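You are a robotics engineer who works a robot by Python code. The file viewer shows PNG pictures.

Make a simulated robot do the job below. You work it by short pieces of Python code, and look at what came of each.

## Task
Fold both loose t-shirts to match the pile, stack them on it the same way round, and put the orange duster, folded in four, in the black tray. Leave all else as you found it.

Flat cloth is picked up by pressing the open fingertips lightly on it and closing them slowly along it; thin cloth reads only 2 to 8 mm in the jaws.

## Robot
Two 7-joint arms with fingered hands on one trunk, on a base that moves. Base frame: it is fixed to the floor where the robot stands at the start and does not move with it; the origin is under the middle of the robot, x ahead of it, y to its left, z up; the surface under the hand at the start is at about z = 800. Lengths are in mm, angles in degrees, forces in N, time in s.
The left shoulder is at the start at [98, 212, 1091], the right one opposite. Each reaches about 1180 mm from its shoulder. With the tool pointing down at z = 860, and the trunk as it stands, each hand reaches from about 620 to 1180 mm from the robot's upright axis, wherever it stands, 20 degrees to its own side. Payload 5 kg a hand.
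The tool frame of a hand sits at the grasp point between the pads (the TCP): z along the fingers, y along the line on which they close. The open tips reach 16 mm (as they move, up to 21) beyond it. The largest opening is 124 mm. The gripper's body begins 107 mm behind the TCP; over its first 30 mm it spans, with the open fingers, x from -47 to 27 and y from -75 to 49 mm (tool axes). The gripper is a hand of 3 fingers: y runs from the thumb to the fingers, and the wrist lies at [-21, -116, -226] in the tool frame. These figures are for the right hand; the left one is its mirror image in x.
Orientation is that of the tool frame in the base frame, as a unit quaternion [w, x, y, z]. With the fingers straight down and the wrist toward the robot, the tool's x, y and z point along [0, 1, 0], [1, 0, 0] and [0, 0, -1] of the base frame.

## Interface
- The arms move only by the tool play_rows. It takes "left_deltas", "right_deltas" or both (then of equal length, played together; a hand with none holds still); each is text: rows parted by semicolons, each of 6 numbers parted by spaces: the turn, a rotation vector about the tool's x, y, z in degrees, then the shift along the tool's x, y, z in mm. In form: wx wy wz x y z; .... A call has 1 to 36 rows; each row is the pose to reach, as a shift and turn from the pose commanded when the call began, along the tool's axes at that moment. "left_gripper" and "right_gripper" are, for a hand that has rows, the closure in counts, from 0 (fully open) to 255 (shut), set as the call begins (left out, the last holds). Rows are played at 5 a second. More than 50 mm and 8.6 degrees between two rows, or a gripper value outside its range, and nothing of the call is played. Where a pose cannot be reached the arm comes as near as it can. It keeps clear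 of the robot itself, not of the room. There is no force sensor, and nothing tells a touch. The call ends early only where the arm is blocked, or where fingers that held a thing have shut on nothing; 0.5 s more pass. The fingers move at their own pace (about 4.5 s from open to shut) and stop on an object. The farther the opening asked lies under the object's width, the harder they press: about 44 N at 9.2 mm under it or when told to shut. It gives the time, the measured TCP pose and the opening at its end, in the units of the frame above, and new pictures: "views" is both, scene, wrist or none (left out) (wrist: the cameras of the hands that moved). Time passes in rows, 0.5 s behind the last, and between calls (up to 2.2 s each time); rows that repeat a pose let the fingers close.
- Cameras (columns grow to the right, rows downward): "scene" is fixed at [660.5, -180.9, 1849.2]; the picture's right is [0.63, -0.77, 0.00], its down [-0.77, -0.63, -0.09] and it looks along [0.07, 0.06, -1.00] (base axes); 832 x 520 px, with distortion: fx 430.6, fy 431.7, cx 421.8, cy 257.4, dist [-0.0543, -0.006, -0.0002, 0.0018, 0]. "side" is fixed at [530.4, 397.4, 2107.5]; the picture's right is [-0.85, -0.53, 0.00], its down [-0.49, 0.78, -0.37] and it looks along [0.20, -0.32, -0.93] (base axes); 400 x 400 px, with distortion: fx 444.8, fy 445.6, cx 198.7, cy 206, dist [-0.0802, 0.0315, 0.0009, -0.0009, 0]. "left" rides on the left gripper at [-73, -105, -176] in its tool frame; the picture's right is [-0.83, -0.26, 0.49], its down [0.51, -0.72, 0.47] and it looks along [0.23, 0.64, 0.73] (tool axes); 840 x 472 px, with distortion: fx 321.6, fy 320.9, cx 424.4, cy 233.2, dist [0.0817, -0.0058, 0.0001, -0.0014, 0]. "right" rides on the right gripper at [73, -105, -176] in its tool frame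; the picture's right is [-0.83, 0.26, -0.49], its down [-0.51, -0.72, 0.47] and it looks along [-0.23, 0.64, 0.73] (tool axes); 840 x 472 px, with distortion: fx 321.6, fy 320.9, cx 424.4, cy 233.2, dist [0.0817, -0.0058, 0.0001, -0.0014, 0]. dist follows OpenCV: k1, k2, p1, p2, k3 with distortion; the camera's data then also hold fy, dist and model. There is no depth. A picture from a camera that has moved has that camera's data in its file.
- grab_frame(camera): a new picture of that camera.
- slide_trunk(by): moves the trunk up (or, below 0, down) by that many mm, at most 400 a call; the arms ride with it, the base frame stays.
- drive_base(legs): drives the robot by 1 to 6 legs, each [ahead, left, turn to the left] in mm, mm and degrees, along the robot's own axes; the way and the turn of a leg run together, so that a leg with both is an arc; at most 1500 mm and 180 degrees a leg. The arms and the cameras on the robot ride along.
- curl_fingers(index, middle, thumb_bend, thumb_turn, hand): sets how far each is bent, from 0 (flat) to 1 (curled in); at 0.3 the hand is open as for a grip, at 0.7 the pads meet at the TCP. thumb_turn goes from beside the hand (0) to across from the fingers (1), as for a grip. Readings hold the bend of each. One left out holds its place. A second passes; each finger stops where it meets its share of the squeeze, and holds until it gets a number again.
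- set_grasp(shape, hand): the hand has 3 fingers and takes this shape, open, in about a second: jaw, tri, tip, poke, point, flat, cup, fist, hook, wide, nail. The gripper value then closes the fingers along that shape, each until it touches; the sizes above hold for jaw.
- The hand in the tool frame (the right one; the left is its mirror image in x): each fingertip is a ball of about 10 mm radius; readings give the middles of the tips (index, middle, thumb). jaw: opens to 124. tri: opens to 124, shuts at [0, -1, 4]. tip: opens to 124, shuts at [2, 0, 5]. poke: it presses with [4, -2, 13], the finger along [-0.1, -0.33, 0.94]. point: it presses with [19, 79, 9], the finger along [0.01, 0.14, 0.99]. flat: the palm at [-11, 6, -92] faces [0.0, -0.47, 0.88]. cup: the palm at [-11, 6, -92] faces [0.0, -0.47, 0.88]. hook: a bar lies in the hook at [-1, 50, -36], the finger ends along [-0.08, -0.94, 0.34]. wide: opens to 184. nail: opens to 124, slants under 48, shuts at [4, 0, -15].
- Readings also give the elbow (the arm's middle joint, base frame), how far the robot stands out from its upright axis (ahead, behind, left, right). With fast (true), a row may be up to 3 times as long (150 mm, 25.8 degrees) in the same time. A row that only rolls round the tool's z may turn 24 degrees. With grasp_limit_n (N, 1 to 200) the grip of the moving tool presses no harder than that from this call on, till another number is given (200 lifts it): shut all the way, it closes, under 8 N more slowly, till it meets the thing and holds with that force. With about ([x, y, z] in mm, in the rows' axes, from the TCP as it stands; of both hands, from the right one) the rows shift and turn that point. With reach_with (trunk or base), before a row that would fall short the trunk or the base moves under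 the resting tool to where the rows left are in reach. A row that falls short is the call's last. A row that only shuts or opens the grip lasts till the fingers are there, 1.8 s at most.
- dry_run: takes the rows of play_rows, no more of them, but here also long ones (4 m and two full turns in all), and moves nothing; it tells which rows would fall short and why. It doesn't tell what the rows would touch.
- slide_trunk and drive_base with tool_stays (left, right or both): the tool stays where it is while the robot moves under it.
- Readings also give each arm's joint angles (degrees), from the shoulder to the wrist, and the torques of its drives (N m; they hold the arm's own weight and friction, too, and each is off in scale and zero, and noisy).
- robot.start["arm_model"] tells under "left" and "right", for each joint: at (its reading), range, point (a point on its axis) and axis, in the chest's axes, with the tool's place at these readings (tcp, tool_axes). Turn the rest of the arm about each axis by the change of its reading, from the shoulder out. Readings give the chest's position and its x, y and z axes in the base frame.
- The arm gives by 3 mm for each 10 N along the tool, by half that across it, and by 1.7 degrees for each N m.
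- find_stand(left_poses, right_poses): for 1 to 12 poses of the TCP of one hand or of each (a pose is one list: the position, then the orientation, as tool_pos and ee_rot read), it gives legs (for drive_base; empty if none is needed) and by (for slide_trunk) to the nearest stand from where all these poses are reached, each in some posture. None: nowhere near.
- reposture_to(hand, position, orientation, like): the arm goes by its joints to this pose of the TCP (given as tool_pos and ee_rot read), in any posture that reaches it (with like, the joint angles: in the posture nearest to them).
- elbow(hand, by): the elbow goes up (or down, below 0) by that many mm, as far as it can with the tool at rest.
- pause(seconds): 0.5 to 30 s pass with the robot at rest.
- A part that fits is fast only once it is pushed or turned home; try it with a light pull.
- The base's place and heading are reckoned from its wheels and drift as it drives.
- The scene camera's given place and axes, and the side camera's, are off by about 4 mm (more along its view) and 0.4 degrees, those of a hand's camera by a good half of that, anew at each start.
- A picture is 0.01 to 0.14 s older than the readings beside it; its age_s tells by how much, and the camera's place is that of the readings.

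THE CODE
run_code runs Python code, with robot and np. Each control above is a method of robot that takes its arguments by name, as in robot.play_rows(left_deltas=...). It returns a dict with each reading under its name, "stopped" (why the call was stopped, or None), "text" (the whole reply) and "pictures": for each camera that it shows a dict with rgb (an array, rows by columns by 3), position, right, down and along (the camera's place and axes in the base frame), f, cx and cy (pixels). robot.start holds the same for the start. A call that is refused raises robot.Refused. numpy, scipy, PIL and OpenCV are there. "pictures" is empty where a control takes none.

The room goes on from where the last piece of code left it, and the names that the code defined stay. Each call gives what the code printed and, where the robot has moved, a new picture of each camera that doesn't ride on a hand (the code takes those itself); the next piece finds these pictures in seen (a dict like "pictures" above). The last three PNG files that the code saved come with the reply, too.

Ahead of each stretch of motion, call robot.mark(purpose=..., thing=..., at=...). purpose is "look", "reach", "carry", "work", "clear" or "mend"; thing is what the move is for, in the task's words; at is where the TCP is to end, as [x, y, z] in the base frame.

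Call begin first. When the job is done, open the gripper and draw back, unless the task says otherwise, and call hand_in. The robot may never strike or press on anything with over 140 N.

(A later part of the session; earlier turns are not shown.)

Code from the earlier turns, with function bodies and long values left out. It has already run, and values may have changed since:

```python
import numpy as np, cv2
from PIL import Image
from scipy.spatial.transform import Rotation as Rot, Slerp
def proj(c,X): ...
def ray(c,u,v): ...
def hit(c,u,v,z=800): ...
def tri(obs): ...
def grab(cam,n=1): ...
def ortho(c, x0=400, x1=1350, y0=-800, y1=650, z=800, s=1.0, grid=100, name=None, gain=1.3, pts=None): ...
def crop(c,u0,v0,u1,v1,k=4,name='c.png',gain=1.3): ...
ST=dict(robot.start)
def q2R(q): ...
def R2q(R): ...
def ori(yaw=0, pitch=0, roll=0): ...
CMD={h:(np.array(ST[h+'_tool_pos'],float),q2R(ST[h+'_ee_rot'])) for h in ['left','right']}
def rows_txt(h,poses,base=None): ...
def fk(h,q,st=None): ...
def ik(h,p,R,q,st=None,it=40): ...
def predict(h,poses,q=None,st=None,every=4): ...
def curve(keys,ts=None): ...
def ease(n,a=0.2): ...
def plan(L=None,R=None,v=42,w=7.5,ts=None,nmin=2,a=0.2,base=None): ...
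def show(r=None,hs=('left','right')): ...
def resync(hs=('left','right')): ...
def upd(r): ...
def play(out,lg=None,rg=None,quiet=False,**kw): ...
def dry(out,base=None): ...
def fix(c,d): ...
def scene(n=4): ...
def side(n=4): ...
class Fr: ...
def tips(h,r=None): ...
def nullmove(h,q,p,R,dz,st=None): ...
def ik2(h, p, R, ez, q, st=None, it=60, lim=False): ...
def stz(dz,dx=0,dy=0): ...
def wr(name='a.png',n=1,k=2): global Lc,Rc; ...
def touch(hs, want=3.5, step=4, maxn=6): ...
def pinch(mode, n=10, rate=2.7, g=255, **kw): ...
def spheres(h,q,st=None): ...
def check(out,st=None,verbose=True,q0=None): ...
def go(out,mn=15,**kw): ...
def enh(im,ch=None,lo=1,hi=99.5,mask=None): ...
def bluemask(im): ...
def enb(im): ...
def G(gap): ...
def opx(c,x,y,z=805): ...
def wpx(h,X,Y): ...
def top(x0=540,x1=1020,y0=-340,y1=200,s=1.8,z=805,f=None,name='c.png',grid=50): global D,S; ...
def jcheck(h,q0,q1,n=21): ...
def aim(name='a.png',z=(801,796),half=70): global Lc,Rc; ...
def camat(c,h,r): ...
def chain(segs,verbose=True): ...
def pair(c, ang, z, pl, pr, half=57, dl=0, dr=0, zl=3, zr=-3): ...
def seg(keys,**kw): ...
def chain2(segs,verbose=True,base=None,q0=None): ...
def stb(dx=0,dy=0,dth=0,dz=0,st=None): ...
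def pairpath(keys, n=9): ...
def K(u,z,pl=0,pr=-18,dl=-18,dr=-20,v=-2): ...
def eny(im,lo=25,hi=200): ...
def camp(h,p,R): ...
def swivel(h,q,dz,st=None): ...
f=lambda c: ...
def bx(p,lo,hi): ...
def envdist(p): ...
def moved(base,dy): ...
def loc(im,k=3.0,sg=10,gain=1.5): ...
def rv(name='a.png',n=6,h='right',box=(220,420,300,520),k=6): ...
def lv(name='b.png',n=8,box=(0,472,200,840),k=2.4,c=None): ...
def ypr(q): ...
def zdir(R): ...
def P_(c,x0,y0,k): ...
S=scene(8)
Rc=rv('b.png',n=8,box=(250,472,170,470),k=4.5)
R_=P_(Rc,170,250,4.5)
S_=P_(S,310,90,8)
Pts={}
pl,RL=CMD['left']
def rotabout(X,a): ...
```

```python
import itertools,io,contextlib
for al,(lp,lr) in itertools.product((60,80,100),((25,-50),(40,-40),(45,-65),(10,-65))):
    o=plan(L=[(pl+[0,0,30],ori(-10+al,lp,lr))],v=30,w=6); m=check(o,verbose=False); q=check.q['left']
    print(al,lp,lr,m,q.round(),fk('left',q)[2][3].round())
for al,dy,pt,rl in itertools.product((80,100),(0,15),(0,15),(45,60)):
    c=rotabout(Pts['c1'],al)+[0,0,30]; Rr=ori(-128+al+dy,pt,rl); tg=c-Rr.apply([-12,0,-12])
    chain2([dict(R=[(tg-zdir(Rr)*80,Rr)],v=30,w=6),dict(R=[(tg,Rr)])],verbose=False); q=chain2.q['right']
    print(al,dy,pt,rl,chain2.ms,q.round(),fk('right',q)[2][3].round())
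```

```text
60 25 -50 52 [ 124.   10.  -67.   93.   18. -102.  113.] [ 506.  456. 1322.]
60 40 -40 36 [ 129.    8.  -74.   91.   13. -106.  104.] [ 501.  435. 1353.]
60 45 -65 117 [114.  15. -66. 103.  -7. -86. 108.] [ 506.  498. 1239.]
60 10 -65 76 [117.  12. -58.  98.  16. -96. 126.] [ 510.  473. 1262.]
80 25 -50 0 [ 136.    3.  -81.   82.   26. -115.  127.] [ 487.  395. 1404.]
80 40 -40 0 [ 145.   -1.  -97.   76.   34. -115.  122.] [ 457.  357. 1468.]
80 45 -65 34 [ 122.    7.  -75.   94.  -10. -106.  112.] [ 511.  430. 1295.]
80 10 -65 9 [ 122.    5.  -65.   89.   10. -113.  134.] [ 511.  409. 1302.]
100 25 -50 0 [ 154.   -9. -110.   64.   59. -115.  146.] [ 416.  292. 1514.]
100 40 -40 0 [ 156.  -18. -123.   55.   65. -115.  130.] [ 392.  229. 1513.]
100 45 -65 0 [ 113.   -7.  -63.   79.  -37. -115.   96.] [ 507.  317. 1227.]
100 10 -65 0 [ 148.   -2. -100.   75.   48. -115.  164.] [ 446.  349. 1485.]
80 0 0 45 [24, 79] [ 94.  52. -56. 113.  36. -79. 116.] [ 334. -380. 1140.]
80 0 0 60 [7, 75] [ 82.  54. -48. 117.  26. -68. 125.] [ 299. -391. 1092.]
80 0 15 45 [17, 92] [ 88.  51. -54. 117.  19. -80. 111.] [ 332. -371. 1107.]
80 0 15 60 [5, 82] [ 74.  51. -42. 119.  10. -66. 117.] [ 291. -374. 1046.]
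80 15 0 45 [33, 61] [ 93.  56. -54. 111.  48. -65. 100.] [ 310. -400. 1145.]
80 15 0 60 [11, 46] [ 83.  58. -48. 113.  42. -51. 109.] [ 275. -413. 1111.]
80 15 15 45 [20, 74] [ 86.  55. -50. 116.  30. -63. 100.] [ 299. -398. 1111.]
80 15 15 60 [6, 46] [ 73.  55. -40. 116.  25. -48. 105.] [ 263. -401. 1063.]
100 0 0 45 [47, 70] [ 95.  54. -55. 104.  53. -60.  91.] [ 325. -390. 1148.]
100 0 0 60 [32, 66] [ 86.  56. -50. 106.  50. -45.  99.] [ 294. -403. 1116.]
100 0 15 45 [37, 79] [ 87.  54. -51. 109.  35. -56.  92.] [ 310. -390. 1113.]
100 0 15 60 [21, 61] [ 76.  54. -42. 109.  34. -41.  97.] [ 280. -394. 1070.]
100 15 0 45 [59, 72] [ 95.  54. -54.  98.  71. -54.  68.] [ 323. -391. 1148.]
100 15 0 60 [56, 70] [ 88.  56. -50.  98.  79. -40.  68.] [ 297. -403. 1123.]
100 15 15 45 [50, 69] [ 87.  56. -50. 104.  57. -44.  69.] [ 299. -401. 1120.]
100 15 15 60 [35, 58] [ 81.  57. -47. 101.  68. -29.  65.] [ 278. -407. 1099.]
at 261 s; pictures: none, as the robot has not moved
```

```python
for al,dy,pt,rl in list(itertools.product((0,25,50),(180,),(0,-20),(-40,-60)))+list(itertools.product((68,),(0,15,25),(0,15),(40,55))):
    c=rotabout(Pts['c1'],al)+[0,0,20]; Rr=ori(-128+al+dy,pt,rl); tg=c-Rr.apply([-12*np.sign(rl),0,-12])
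    chain2([dict(R=[(tg-zdir(Rr)*80,Rr)],v=30,w=6),dict(R=[(tg,Rr)])],verbose=False); q=chain2.q['right']
    print(al,dy,pt,rl,chain2.ms,q.round(),fk('right',q)[2][3].round(),zdir(Rr).round(2))
```

```text
0 180 0 -40 [79, 91] [105.  47. -66. 119.  46. -78.   2.] [ 380. -347. 1183.] [ 0.51 -0.4  -0.77]
0 180 0 -60 [51, 61] [105.  46. -73. 126.  24. -81.   3.] [ 384. -343. 1180.] [ 0.68 -0.53 -0.5 ]
0 180 -20 -40 [33, 67] [113.  39. -73. 111.  56. -92.  -6.] [ 426. -298. 1229.] [ 0.35 -0.6  -0.72]
0 180 -20 -60 [62, 79] [113.  41. -79. 119.  38. -91. -10.] [ 421. -305. 1227.] [ 0.58 -0.67 -0.47]
25 180 0 -40 [80, 90] [ 93.  52. -50. 114.  68. -64. -35.] [ 331. -382. 1137.] [ 0.63 -0.14 -0.77]
25 180 0 -60 [44, 62] [ 88.  56. -52. 124.  45. -54. -31.] [ 298. -403. 1123.] [ 0.84 -0.19 -0.5 ]
25 180 -20 -40 [76, 99] [104.  47. -61. 112.  64. -81. -37.] [ 381. -346. 1181.] [ 0.57 -0.4  -0.72]
25 180 -20 -60 [57, 72] [ 99.  51. -61. 122.  48. -70. -41.] [ 347. -375. 1160.] [ 0.81 -0.36 -0.47]
50 180 0 -40 [101, 118] [ 86.  48. -37. 100.  92. -72. -75.] [ 339. -360. 1096.] [ 0.63  0.13 -0.77]
50 180 0 -60 [45, 71] [ 75.  52. -31. 110.  88. -54. -85.] [ 284. -388. 1063.] [ 0.85  0.18 -0.5 ]
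50 180 -20 -40 [101, 112] [ 95.  47. -48. 104.  80. -79. -73.] [ 363. -354. 1141.] [ 0.68 -0.12 -0.72]
50 180 -20 -60 [73, 91] [ 85.  53. -42. 113.  75. -62. -84.] [ 310. -388. 1105.] [ 0.88  0.01 -0.47]
68 0 0 40 [21, 69] [ 97.  48. -60. 115.  32. -95. 124.] [ 364. -355. 1145.] [ 0.56  0.32 -0.77]
68 0 0 55 [6, 80] [ 86.  50. -52. 120.  20. -86. 131.] [ 330. -367. 1094.] [ 0.71  0.41 -0.57]
68 0 15 40 [17, 50] [ 93.  46. -60. 118.  15. -99. 118.] [ 369. -340. 1118.] [ 0.66  0.15 -0.74]
68 0 15 55 [5, 70] [ 81.  47. -50. 122.   4. -87. 122.] [ 328. -350. 1057.] [ 0.78  0.28 -0.55]
68 15 0 40 [26, 77] [ 95.  53. -57. 115.  39. -81. 112.] [ 333. -383. 1147.] [ 0.45  0.45 -0.77]
68 15 0 55 [7, 69] [ 85.  55. -50. 119.  31. -69. 121.] [ 295. -399. 1106.] [ 0.58  0.58 -0.57]
68 15 15 40 [17, 86] [ 90.  51. -56. 119.  22. -83. 109.] [ 331. -375. 1115.] [ 0.59  0.31 -0.74]
68 15 15 55 [4, 74] [ 77.  53. -45. 122.  14. -69. 115.] [ 288. -386. 1064.] [ 0.68  0.47 -0.55]
68 25 0 40 [31, 64] [ 94.  55. -56. 113.  46. -72. 102.] [ 317. -397. 1149.] [ 0.37  0.53 -0.77]
68 25 0 55 [9, 49] [ 84.  58. -49. 116.  40. -58. 111.] [ 278. -413. 1116.] [ 0.47  0.67 -0.57]
68 25 15 40 [19, 76] [ 88.  55. -53. 119.  28. -71. 101.] [ 307. -394. 1117.] [ 0.53  0.41 -0.74]
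68 25 15 55 [4, 48] [ 75.  56. -43. 120.  23. -56. 108.] [ 267. -404. 1073.] [ 0.59  0.59 -0.55]
at 261 s; pictures: none, as the robot has not moved
```

```python
Rr=ori(52,-18,-52); tg=Pts['c1']-Rr.apply([14,0,-12]); print(tg.round(),zdir(Rr).round(2))
o=plan(R=[(np.array([680,-90,1150.]),ori(30,-5,15)),(np.array([640,40,1165.]),ori(47,-15,-38)),(tg-zdir(Rr)*65,Rr)],v=32,w=7.5); go(o,rg=G(48))
S=scene(6); Rc=rv('b.png',n=8,box=(150,450,230,530),k=4)
Image.fromarray(loc(cv2.resize(S['rgb'][90:225,280:425],None,fx=8,fy=8,interpolation=cv2.INTER_CUBIC),1.5,24,1.3)).save('a.png')
print(proj(Rc,Pts['c1']),(proj(Rc,Pts['c1'])-[230,150]+.5)*4)
```

```text
[ 728.   51. 1113.] [ 0.5  -0.64 -0.59]
clear: [('right elbow-rrail', (55, 9)), ('right jlim6', (59, 18)), ('right elbow-red', (75, 6)), ('Lfore-Rwrist', (79, 22)), ('right fore-rrail', (85, 3))]
  end right [113.  36. -74. 119.  45. -97.  -4.] elb [ 440. -276. 1228.]
t 266.5 rows 23
right pos [ 696.1   91.9 1151.4] err [ 0.4 -0.2  0.2] rerr [ 0.2 -0.  -0.1] gap 48.3 elb [ 440. -276. 1230.]
   tips [[7.9, 33.0, 4.9], [-15.2, 33.2, 4.0], [0.5, -34.7, 3.6]] z [1132.3 1150.1 1159.8] q [114.  36. -74. 119.  45. -97.  -4.] tq [38.83, -1.55, 14.08, -3.37, -1.18, 0.18, 0.06]
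[376.35268023 312.23624831] [587.4107209  650.94499324]
at 267 s; pictures: scene, side, b.png, a.png
```

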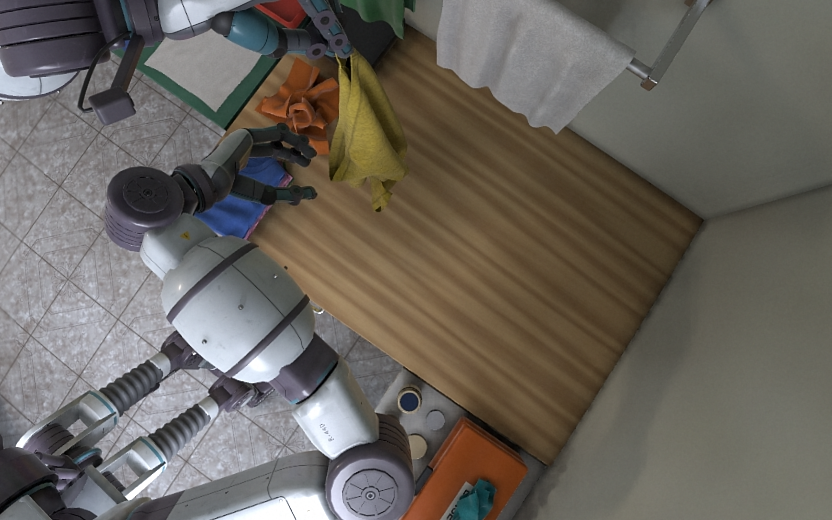

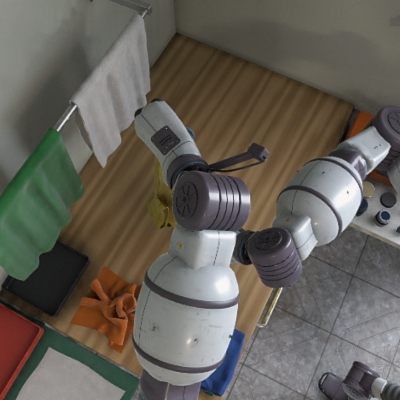

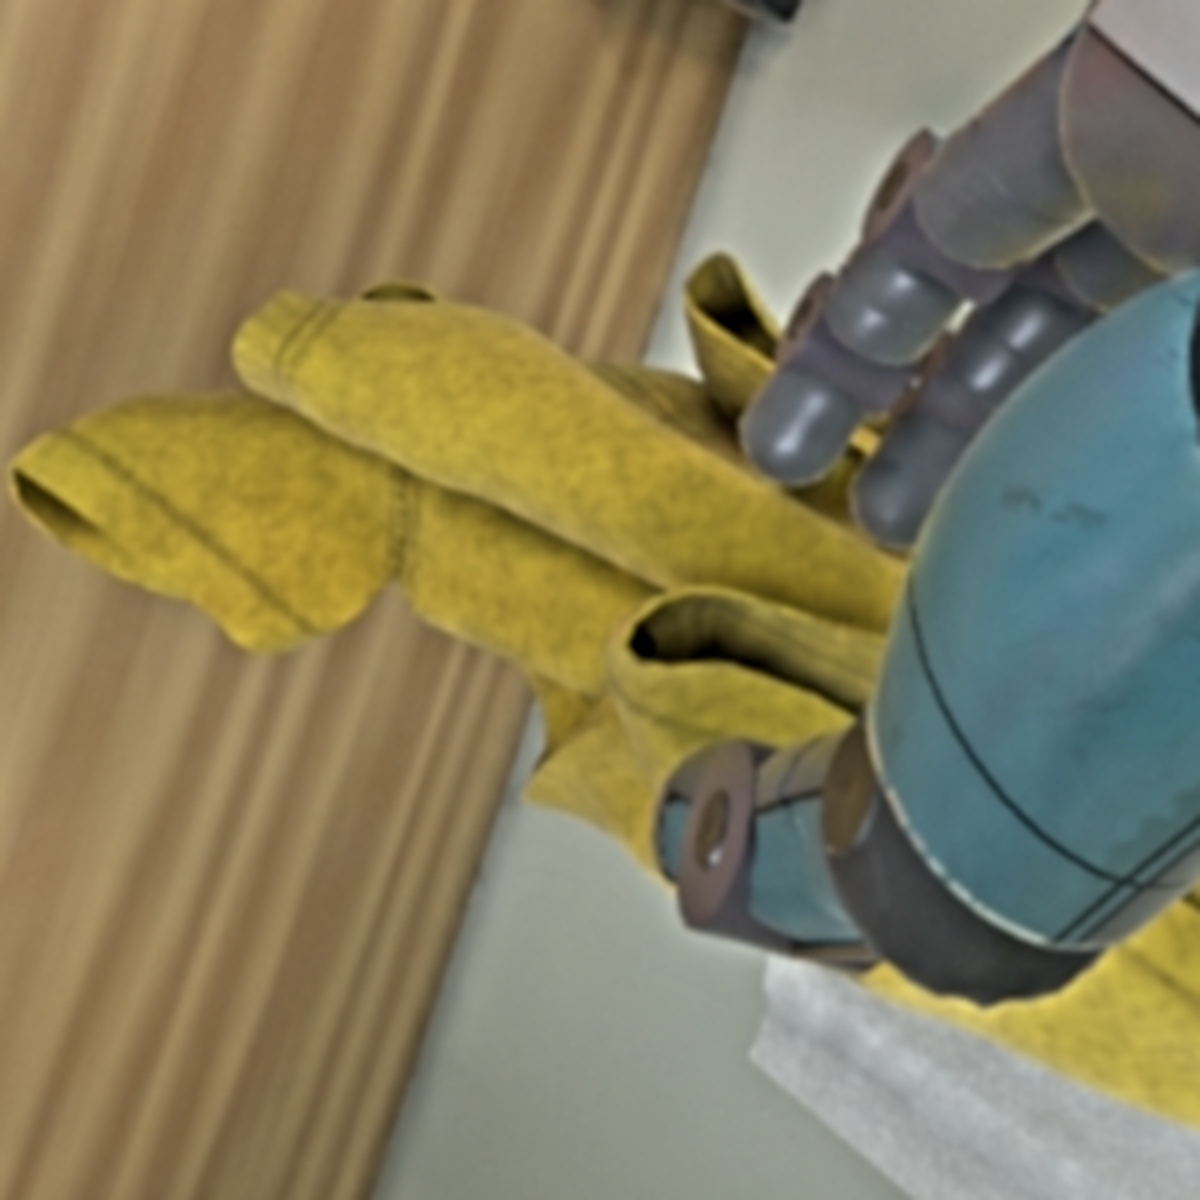

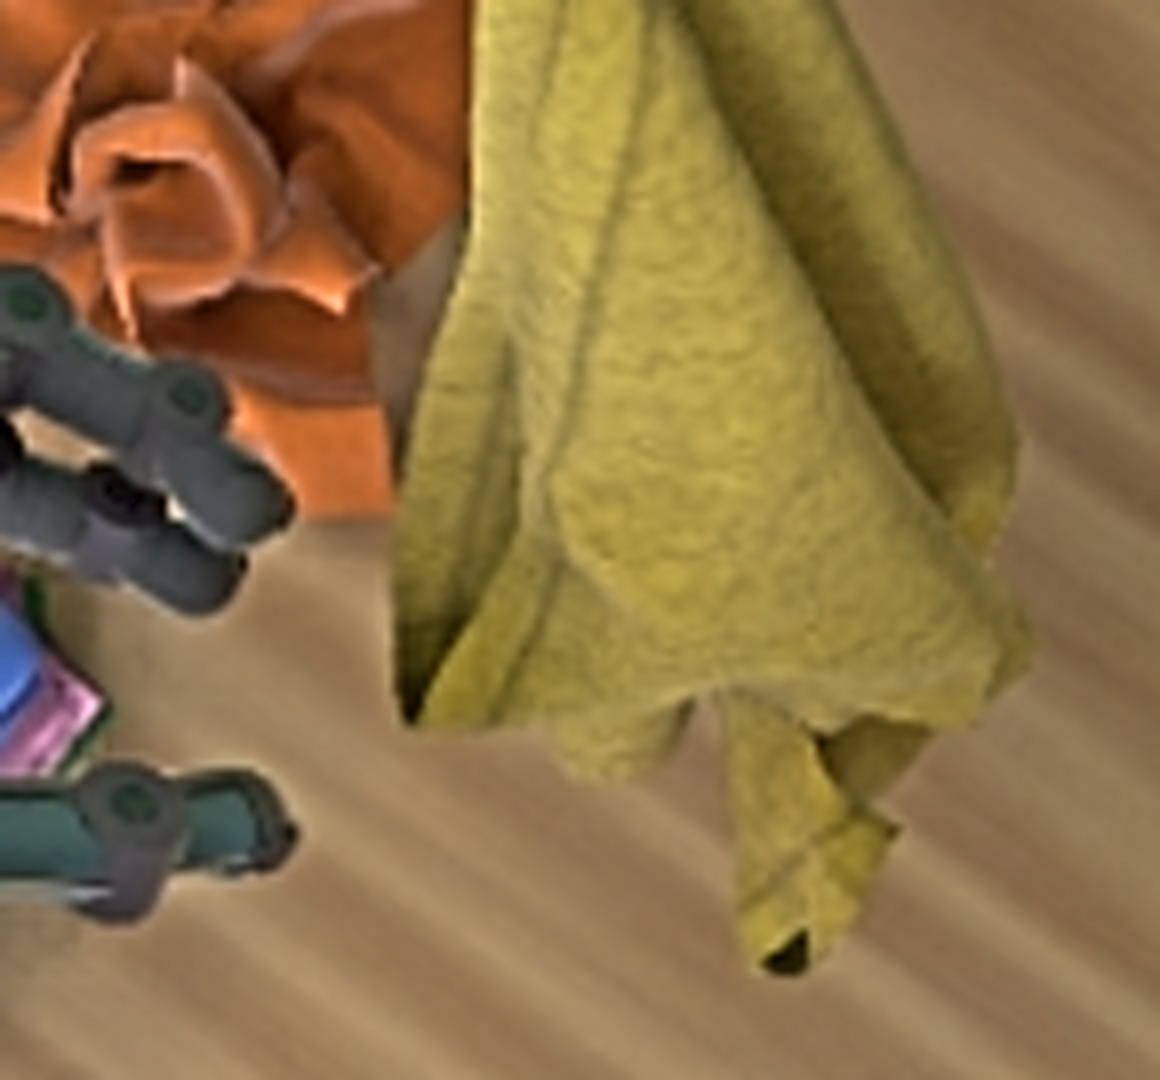

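```python
R_=P_(Rc,230,150,4);S_=P_(S,280,90,8)
Rm=q2R(ST['right_ee_rot']); pm=np.array(ST['right_tool_pos'])
for nm,obs in dict(c1=[R_(628,638),S_(412,727)],far=[R_(720,590),S_(395,600)],far2=[R_(885,635),S_(405,470)],near=[R_(855,715),S_(505,555)],st=[R_(612,690),S_(492,722)]).items():
    X,e=tri(obs); Pts[nm]=X; print(nm,X.round(),np.round(e,1),'tool',Rm.inv().apply(X-pm).round())
```

```text
c1 [ 717.   65. 1115.] [1.2 1.2] tool [ 9.  3. 49.]
far [ 734.   80. 1123.] [2.1 2.1] tool [-5. 22. 43.]
far2 [ 753.   84. 1153.] [3.5 3.5] tool [-39.  27.  32.]
near [ 754.   62. 1151.] [1.3 1.3] tool [-42.  12.  49.]
st [ 728.   52. 1110.] [0.5 0.5] tool [ 3.  2. 66.]
at 267 s; pictures: none, as the robot has not moved
```

```python
p,R=CMD['right']
o=plan(R=[(pm+R.apply([-4,13,25]),R),(pm+R.apply([-4,12,61]),R)],v=20); go(o,quiet=True)
rv('a.png',n=3,box=(200,420,300,520),k=4)
p,R=CMD['right']
play({'right':[(p+R.apply([0,-min(i+1,6),0]),R) for i in range(9)]},rg=255)
Rc=rv('b.png',n=6,box=(200,420,300,520),k=4)
```

```text
clear: [('right jlim6', (79, 0)), ('Lfore-Rwrist', (83, 0)), ('Lwrist-Rwrist', (119, 0)), ('Lfore-Rpalm', (128, 0)), ('Lpalm-Rwrist', (145, 0))]
  end right [110.  39. -75. 115.  42. -90.  -7.] elb [ 426. -296. 1209.]
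t 273.7 rows 9
right pos [ 733.    56.3 1116.8] err [ 0.1 -0.6 -0. ] rerr [ 0.1  0.  -0.2] gap 0.0 elb [ 423. -300. 1209.]
   tips [[9.2, 4.3, 5.8], [-16.6, -0.4, 4.4], [0.2, -10.1, 4.9]] z [1105.2 1126.8 1116.9] q [110.  40. -75. 116.  42. -90.  -8.] tq [39.61, -1.15, 15.08, -2.53, -1.04, 0.15, 0.03]
at 274 s; pictures: scene, side, a.png, b.png
```

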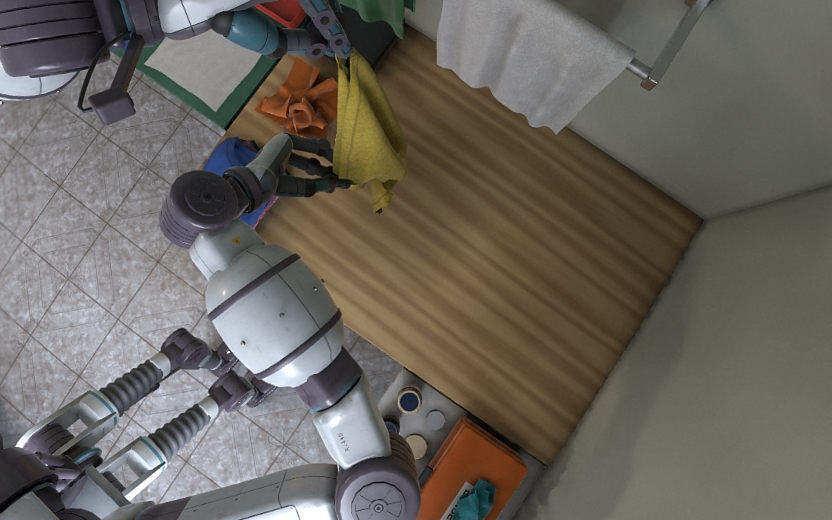

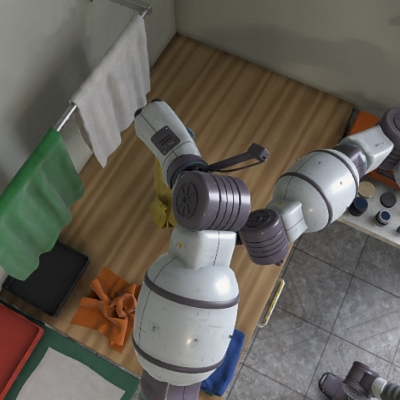

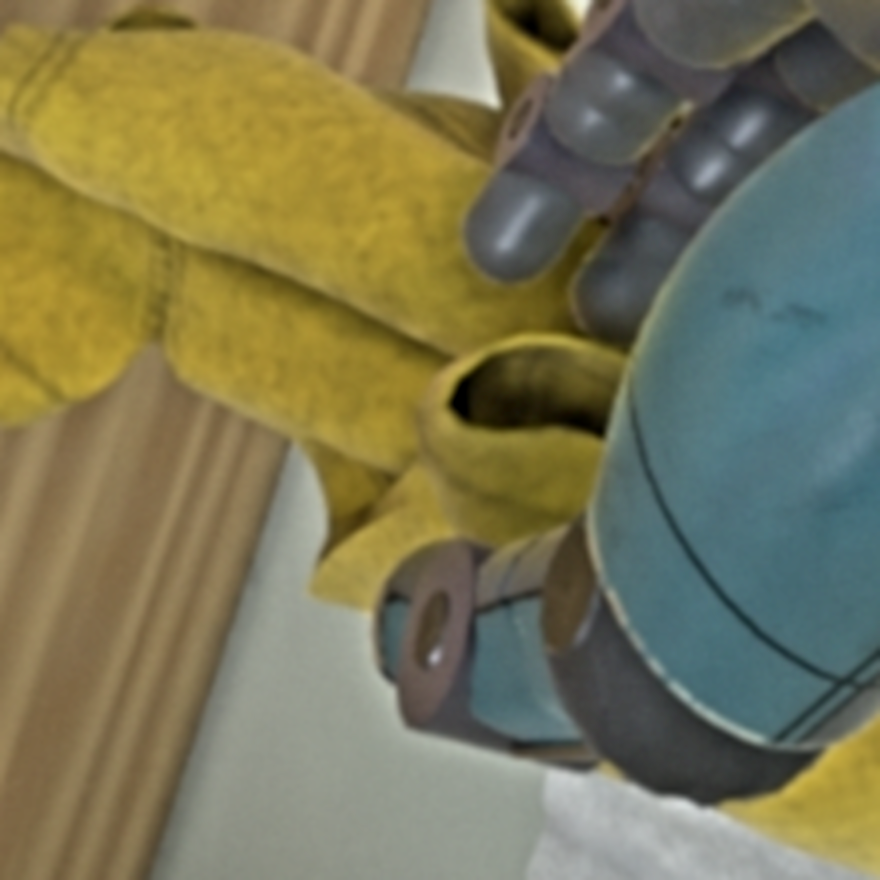

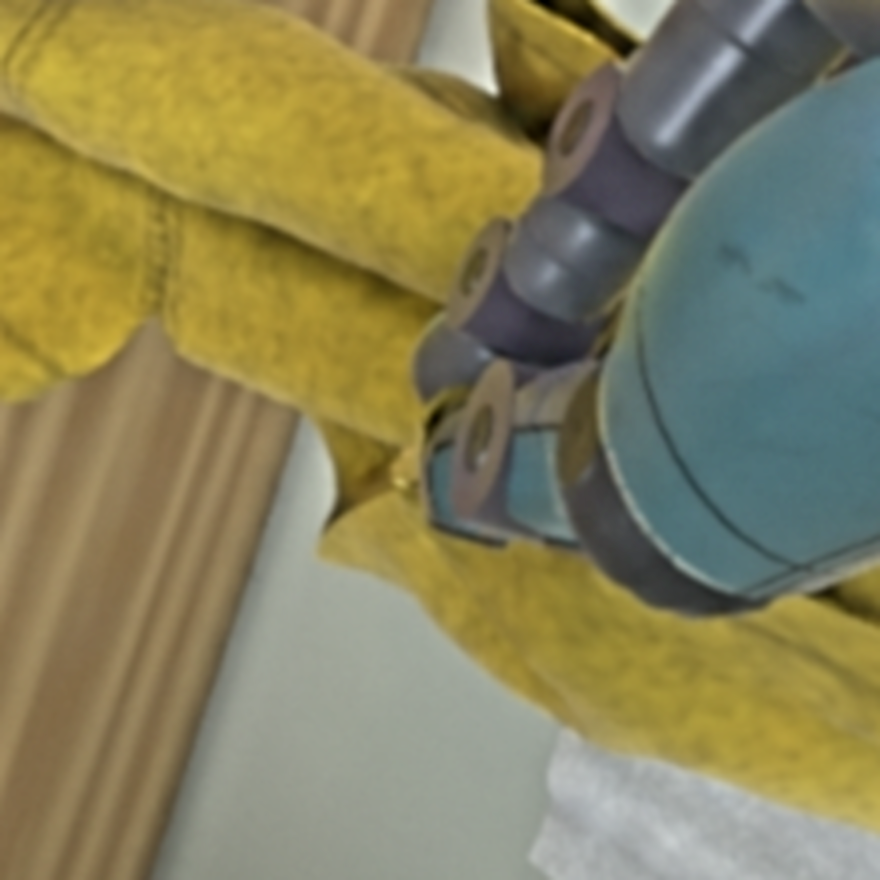

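```python
robot.mark(purpose='work',thing='yellow t-shirt',at=[675,-100,1310])
o=plan(L=[(np.array([845,85,1370.]),ori(-25,22,-12)),(np.array([878,102,1315.]),ori(-42,15,-5))],R=[(np.array([690,-15,1195.]),ori(65,-10,-30)),(np.array([674,-100,1310.]),ori(80,0,-5))],v=26,w=6); go(o)
r=robot.pause(seconds=1); upd(r)
Lc=lv('a.png',n=3,box=(100,472,200,840),k=2.2); Rc=rv('b.png',n=3,box=(100,472,0,640),k=2.2)
S=scene(4);D=side(4)
Image.fromarray(np.hstack([loc(cv2.resize(S['rgb'][20:260,290:490],None,fx=4,fy=4,interpolation=cv2.INTER_CUBIC),1.5,24,1.3),loc(cv2.resize(D['rgb'][60:300,100:300],None,fx=4,fy=4,interpolation=cv2.INTER_CUBIC),1.5,24,1.3)])).save('c.png')
```

```text
clear: [('right jlim6', (72, 12)), ('right elbow-rrail', (73, 8)), ('right jlim4', (106, 2)), ('Lcam-Rwrist', (112, 3)), ('left palm-towelG', (121, 12))]
  end left [120.  17. -61.  68.  79. -67.   8.] elb [ 499.  517. 1290.]
  end right [117.  52. -52.  88. 111. -97. -38.] elb [ 349. -382. 1265.]
t 276.8 rows 13
left pos [ 877.   100.6 1315.5] err [-1.  -1.4  0.5] rerr [-0.   0.   0.1] gap 0.0 elb [ 500.  515. 1287.]
   tips [[-8.1, 0.2, 6.0], [16.2, 0.1, 3.6], [2.5, -4.3, 1.9]] z [1310.5 1310.7 1312.3] q [120.  17. -60.  68.  79. -67.   8.] tq [48.31, 5.08, 16.21, 5.82, -0.27, 1.39, 0.12]
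right pos [ 673.6 -100.9 1309.5] err [-0.4 -0.9 -0.5] rerr [-0.1 -0.2  0.2] gap 0.0 elb [ 348. -383. 1262.]
   tips [[8.8, 2.6, 4.9], [-15.8, 0.9, 3.6], [0.3, -9.7, 4.3]] z [1303.8 1307.3 1305.2] q [116.  52. -51.  88. 110. -97. -38.] tq [38.01, -2.32, 12.22, -1.42, 0.83, 0.56, 0.11]
at 280 s; pictures: scene, side, a.png, b.png, c.png
```

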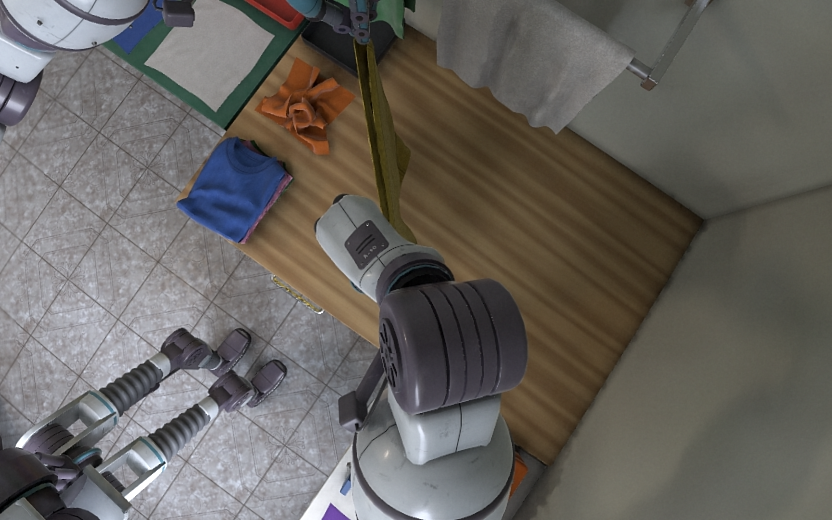

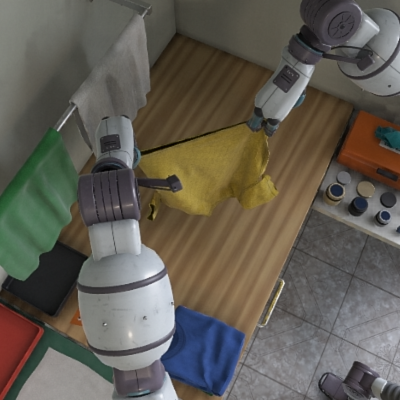

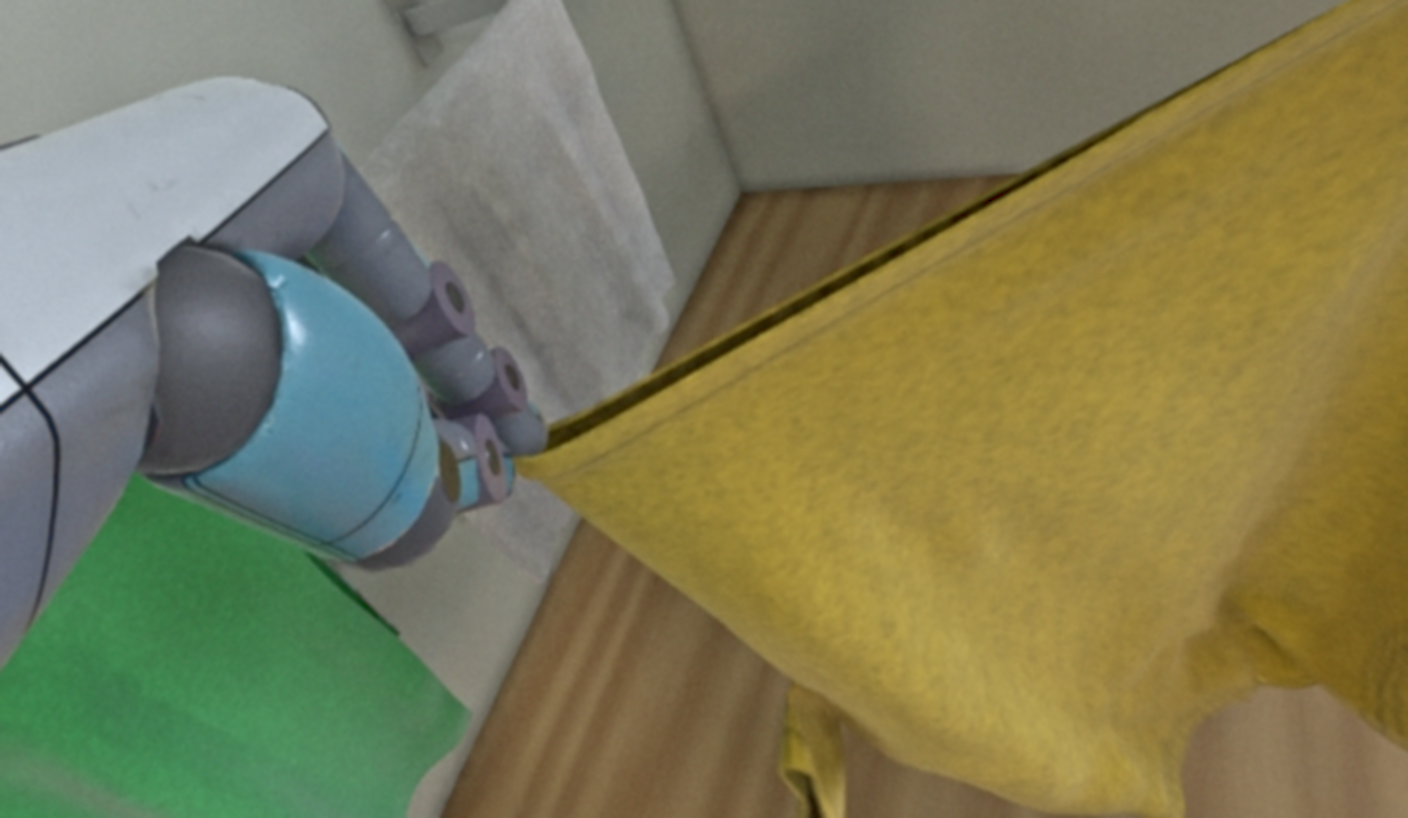

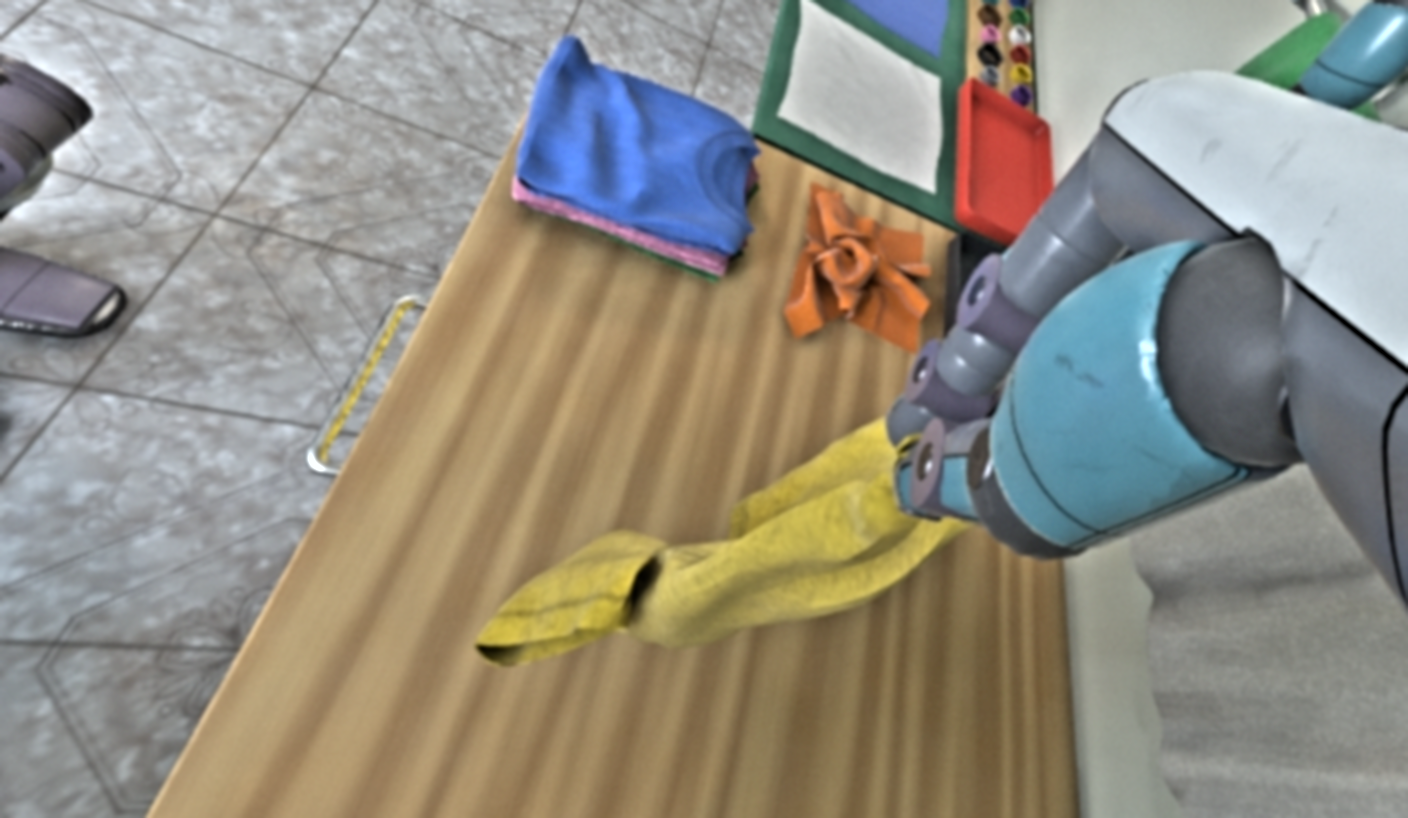

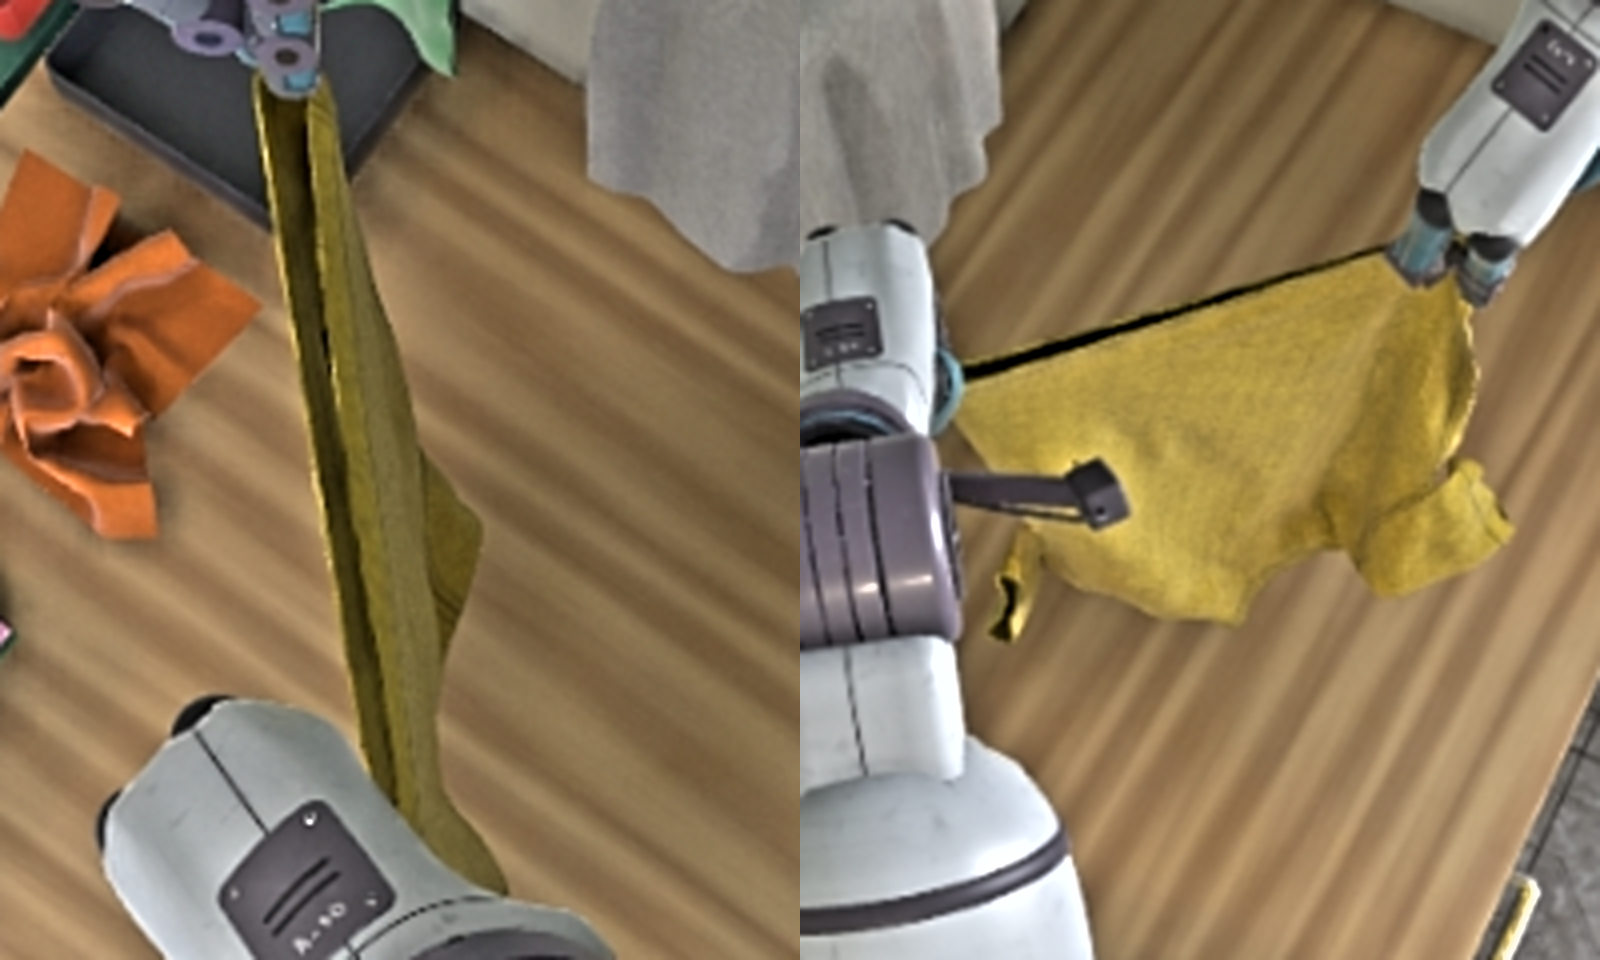

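```python
D=side(30); Lc=grab('left',20)
def planeview(c,p0,ex,ez,u0,u1,v0,v1,s=2.5):
    uu=u0+(np.arange(int((u1-u0)*s))+.5)/s; vv=v0+(np.arange(int((v1-v0)*s))+.5)/s
    U,V=np.meshgrid(uu,vv); X=p0+U[...,None]*ex+V[...,None]*ez; uv=proj(c,X).astype(np.float32)
    return cv2.remap(c['rgb'],uv[...,0],uv[...,1],cv2.INTER_CUBIC)
a=np.array(ST['left_tool_pos']);b=np.array(ST['right_tool_pos']); ex=(b-a); ex[2]=0; ex/=np.linalg.norm(ex); p0=(a+b)/2
Image.fromarray(np.hstack([loc(planeview(c,p0,ex,np.array([0,0,-1.]),-260,260,-20,500,1.6),2.5,14,1.3) for c in (D,Lc)])).save('a.png')
Image.fromarray(loc(cv2.resize(D['rgb'][165:225,175:285],None,fx=13,fy=13,interpolation=cv2.INTER_LANCZOS4),3.5,24,1.3)).save('b.png')
Image.fromarray(loc(cv2.resize(Lc['rgb'][340:472,640:840],None,fx=7,fy=7,interpolation=cv2.INTER_LANCZOS4),3.5,24,1.3)).save('c.png')
```

```text
at 280 s; pictures: a.png, b.png, c.png
```

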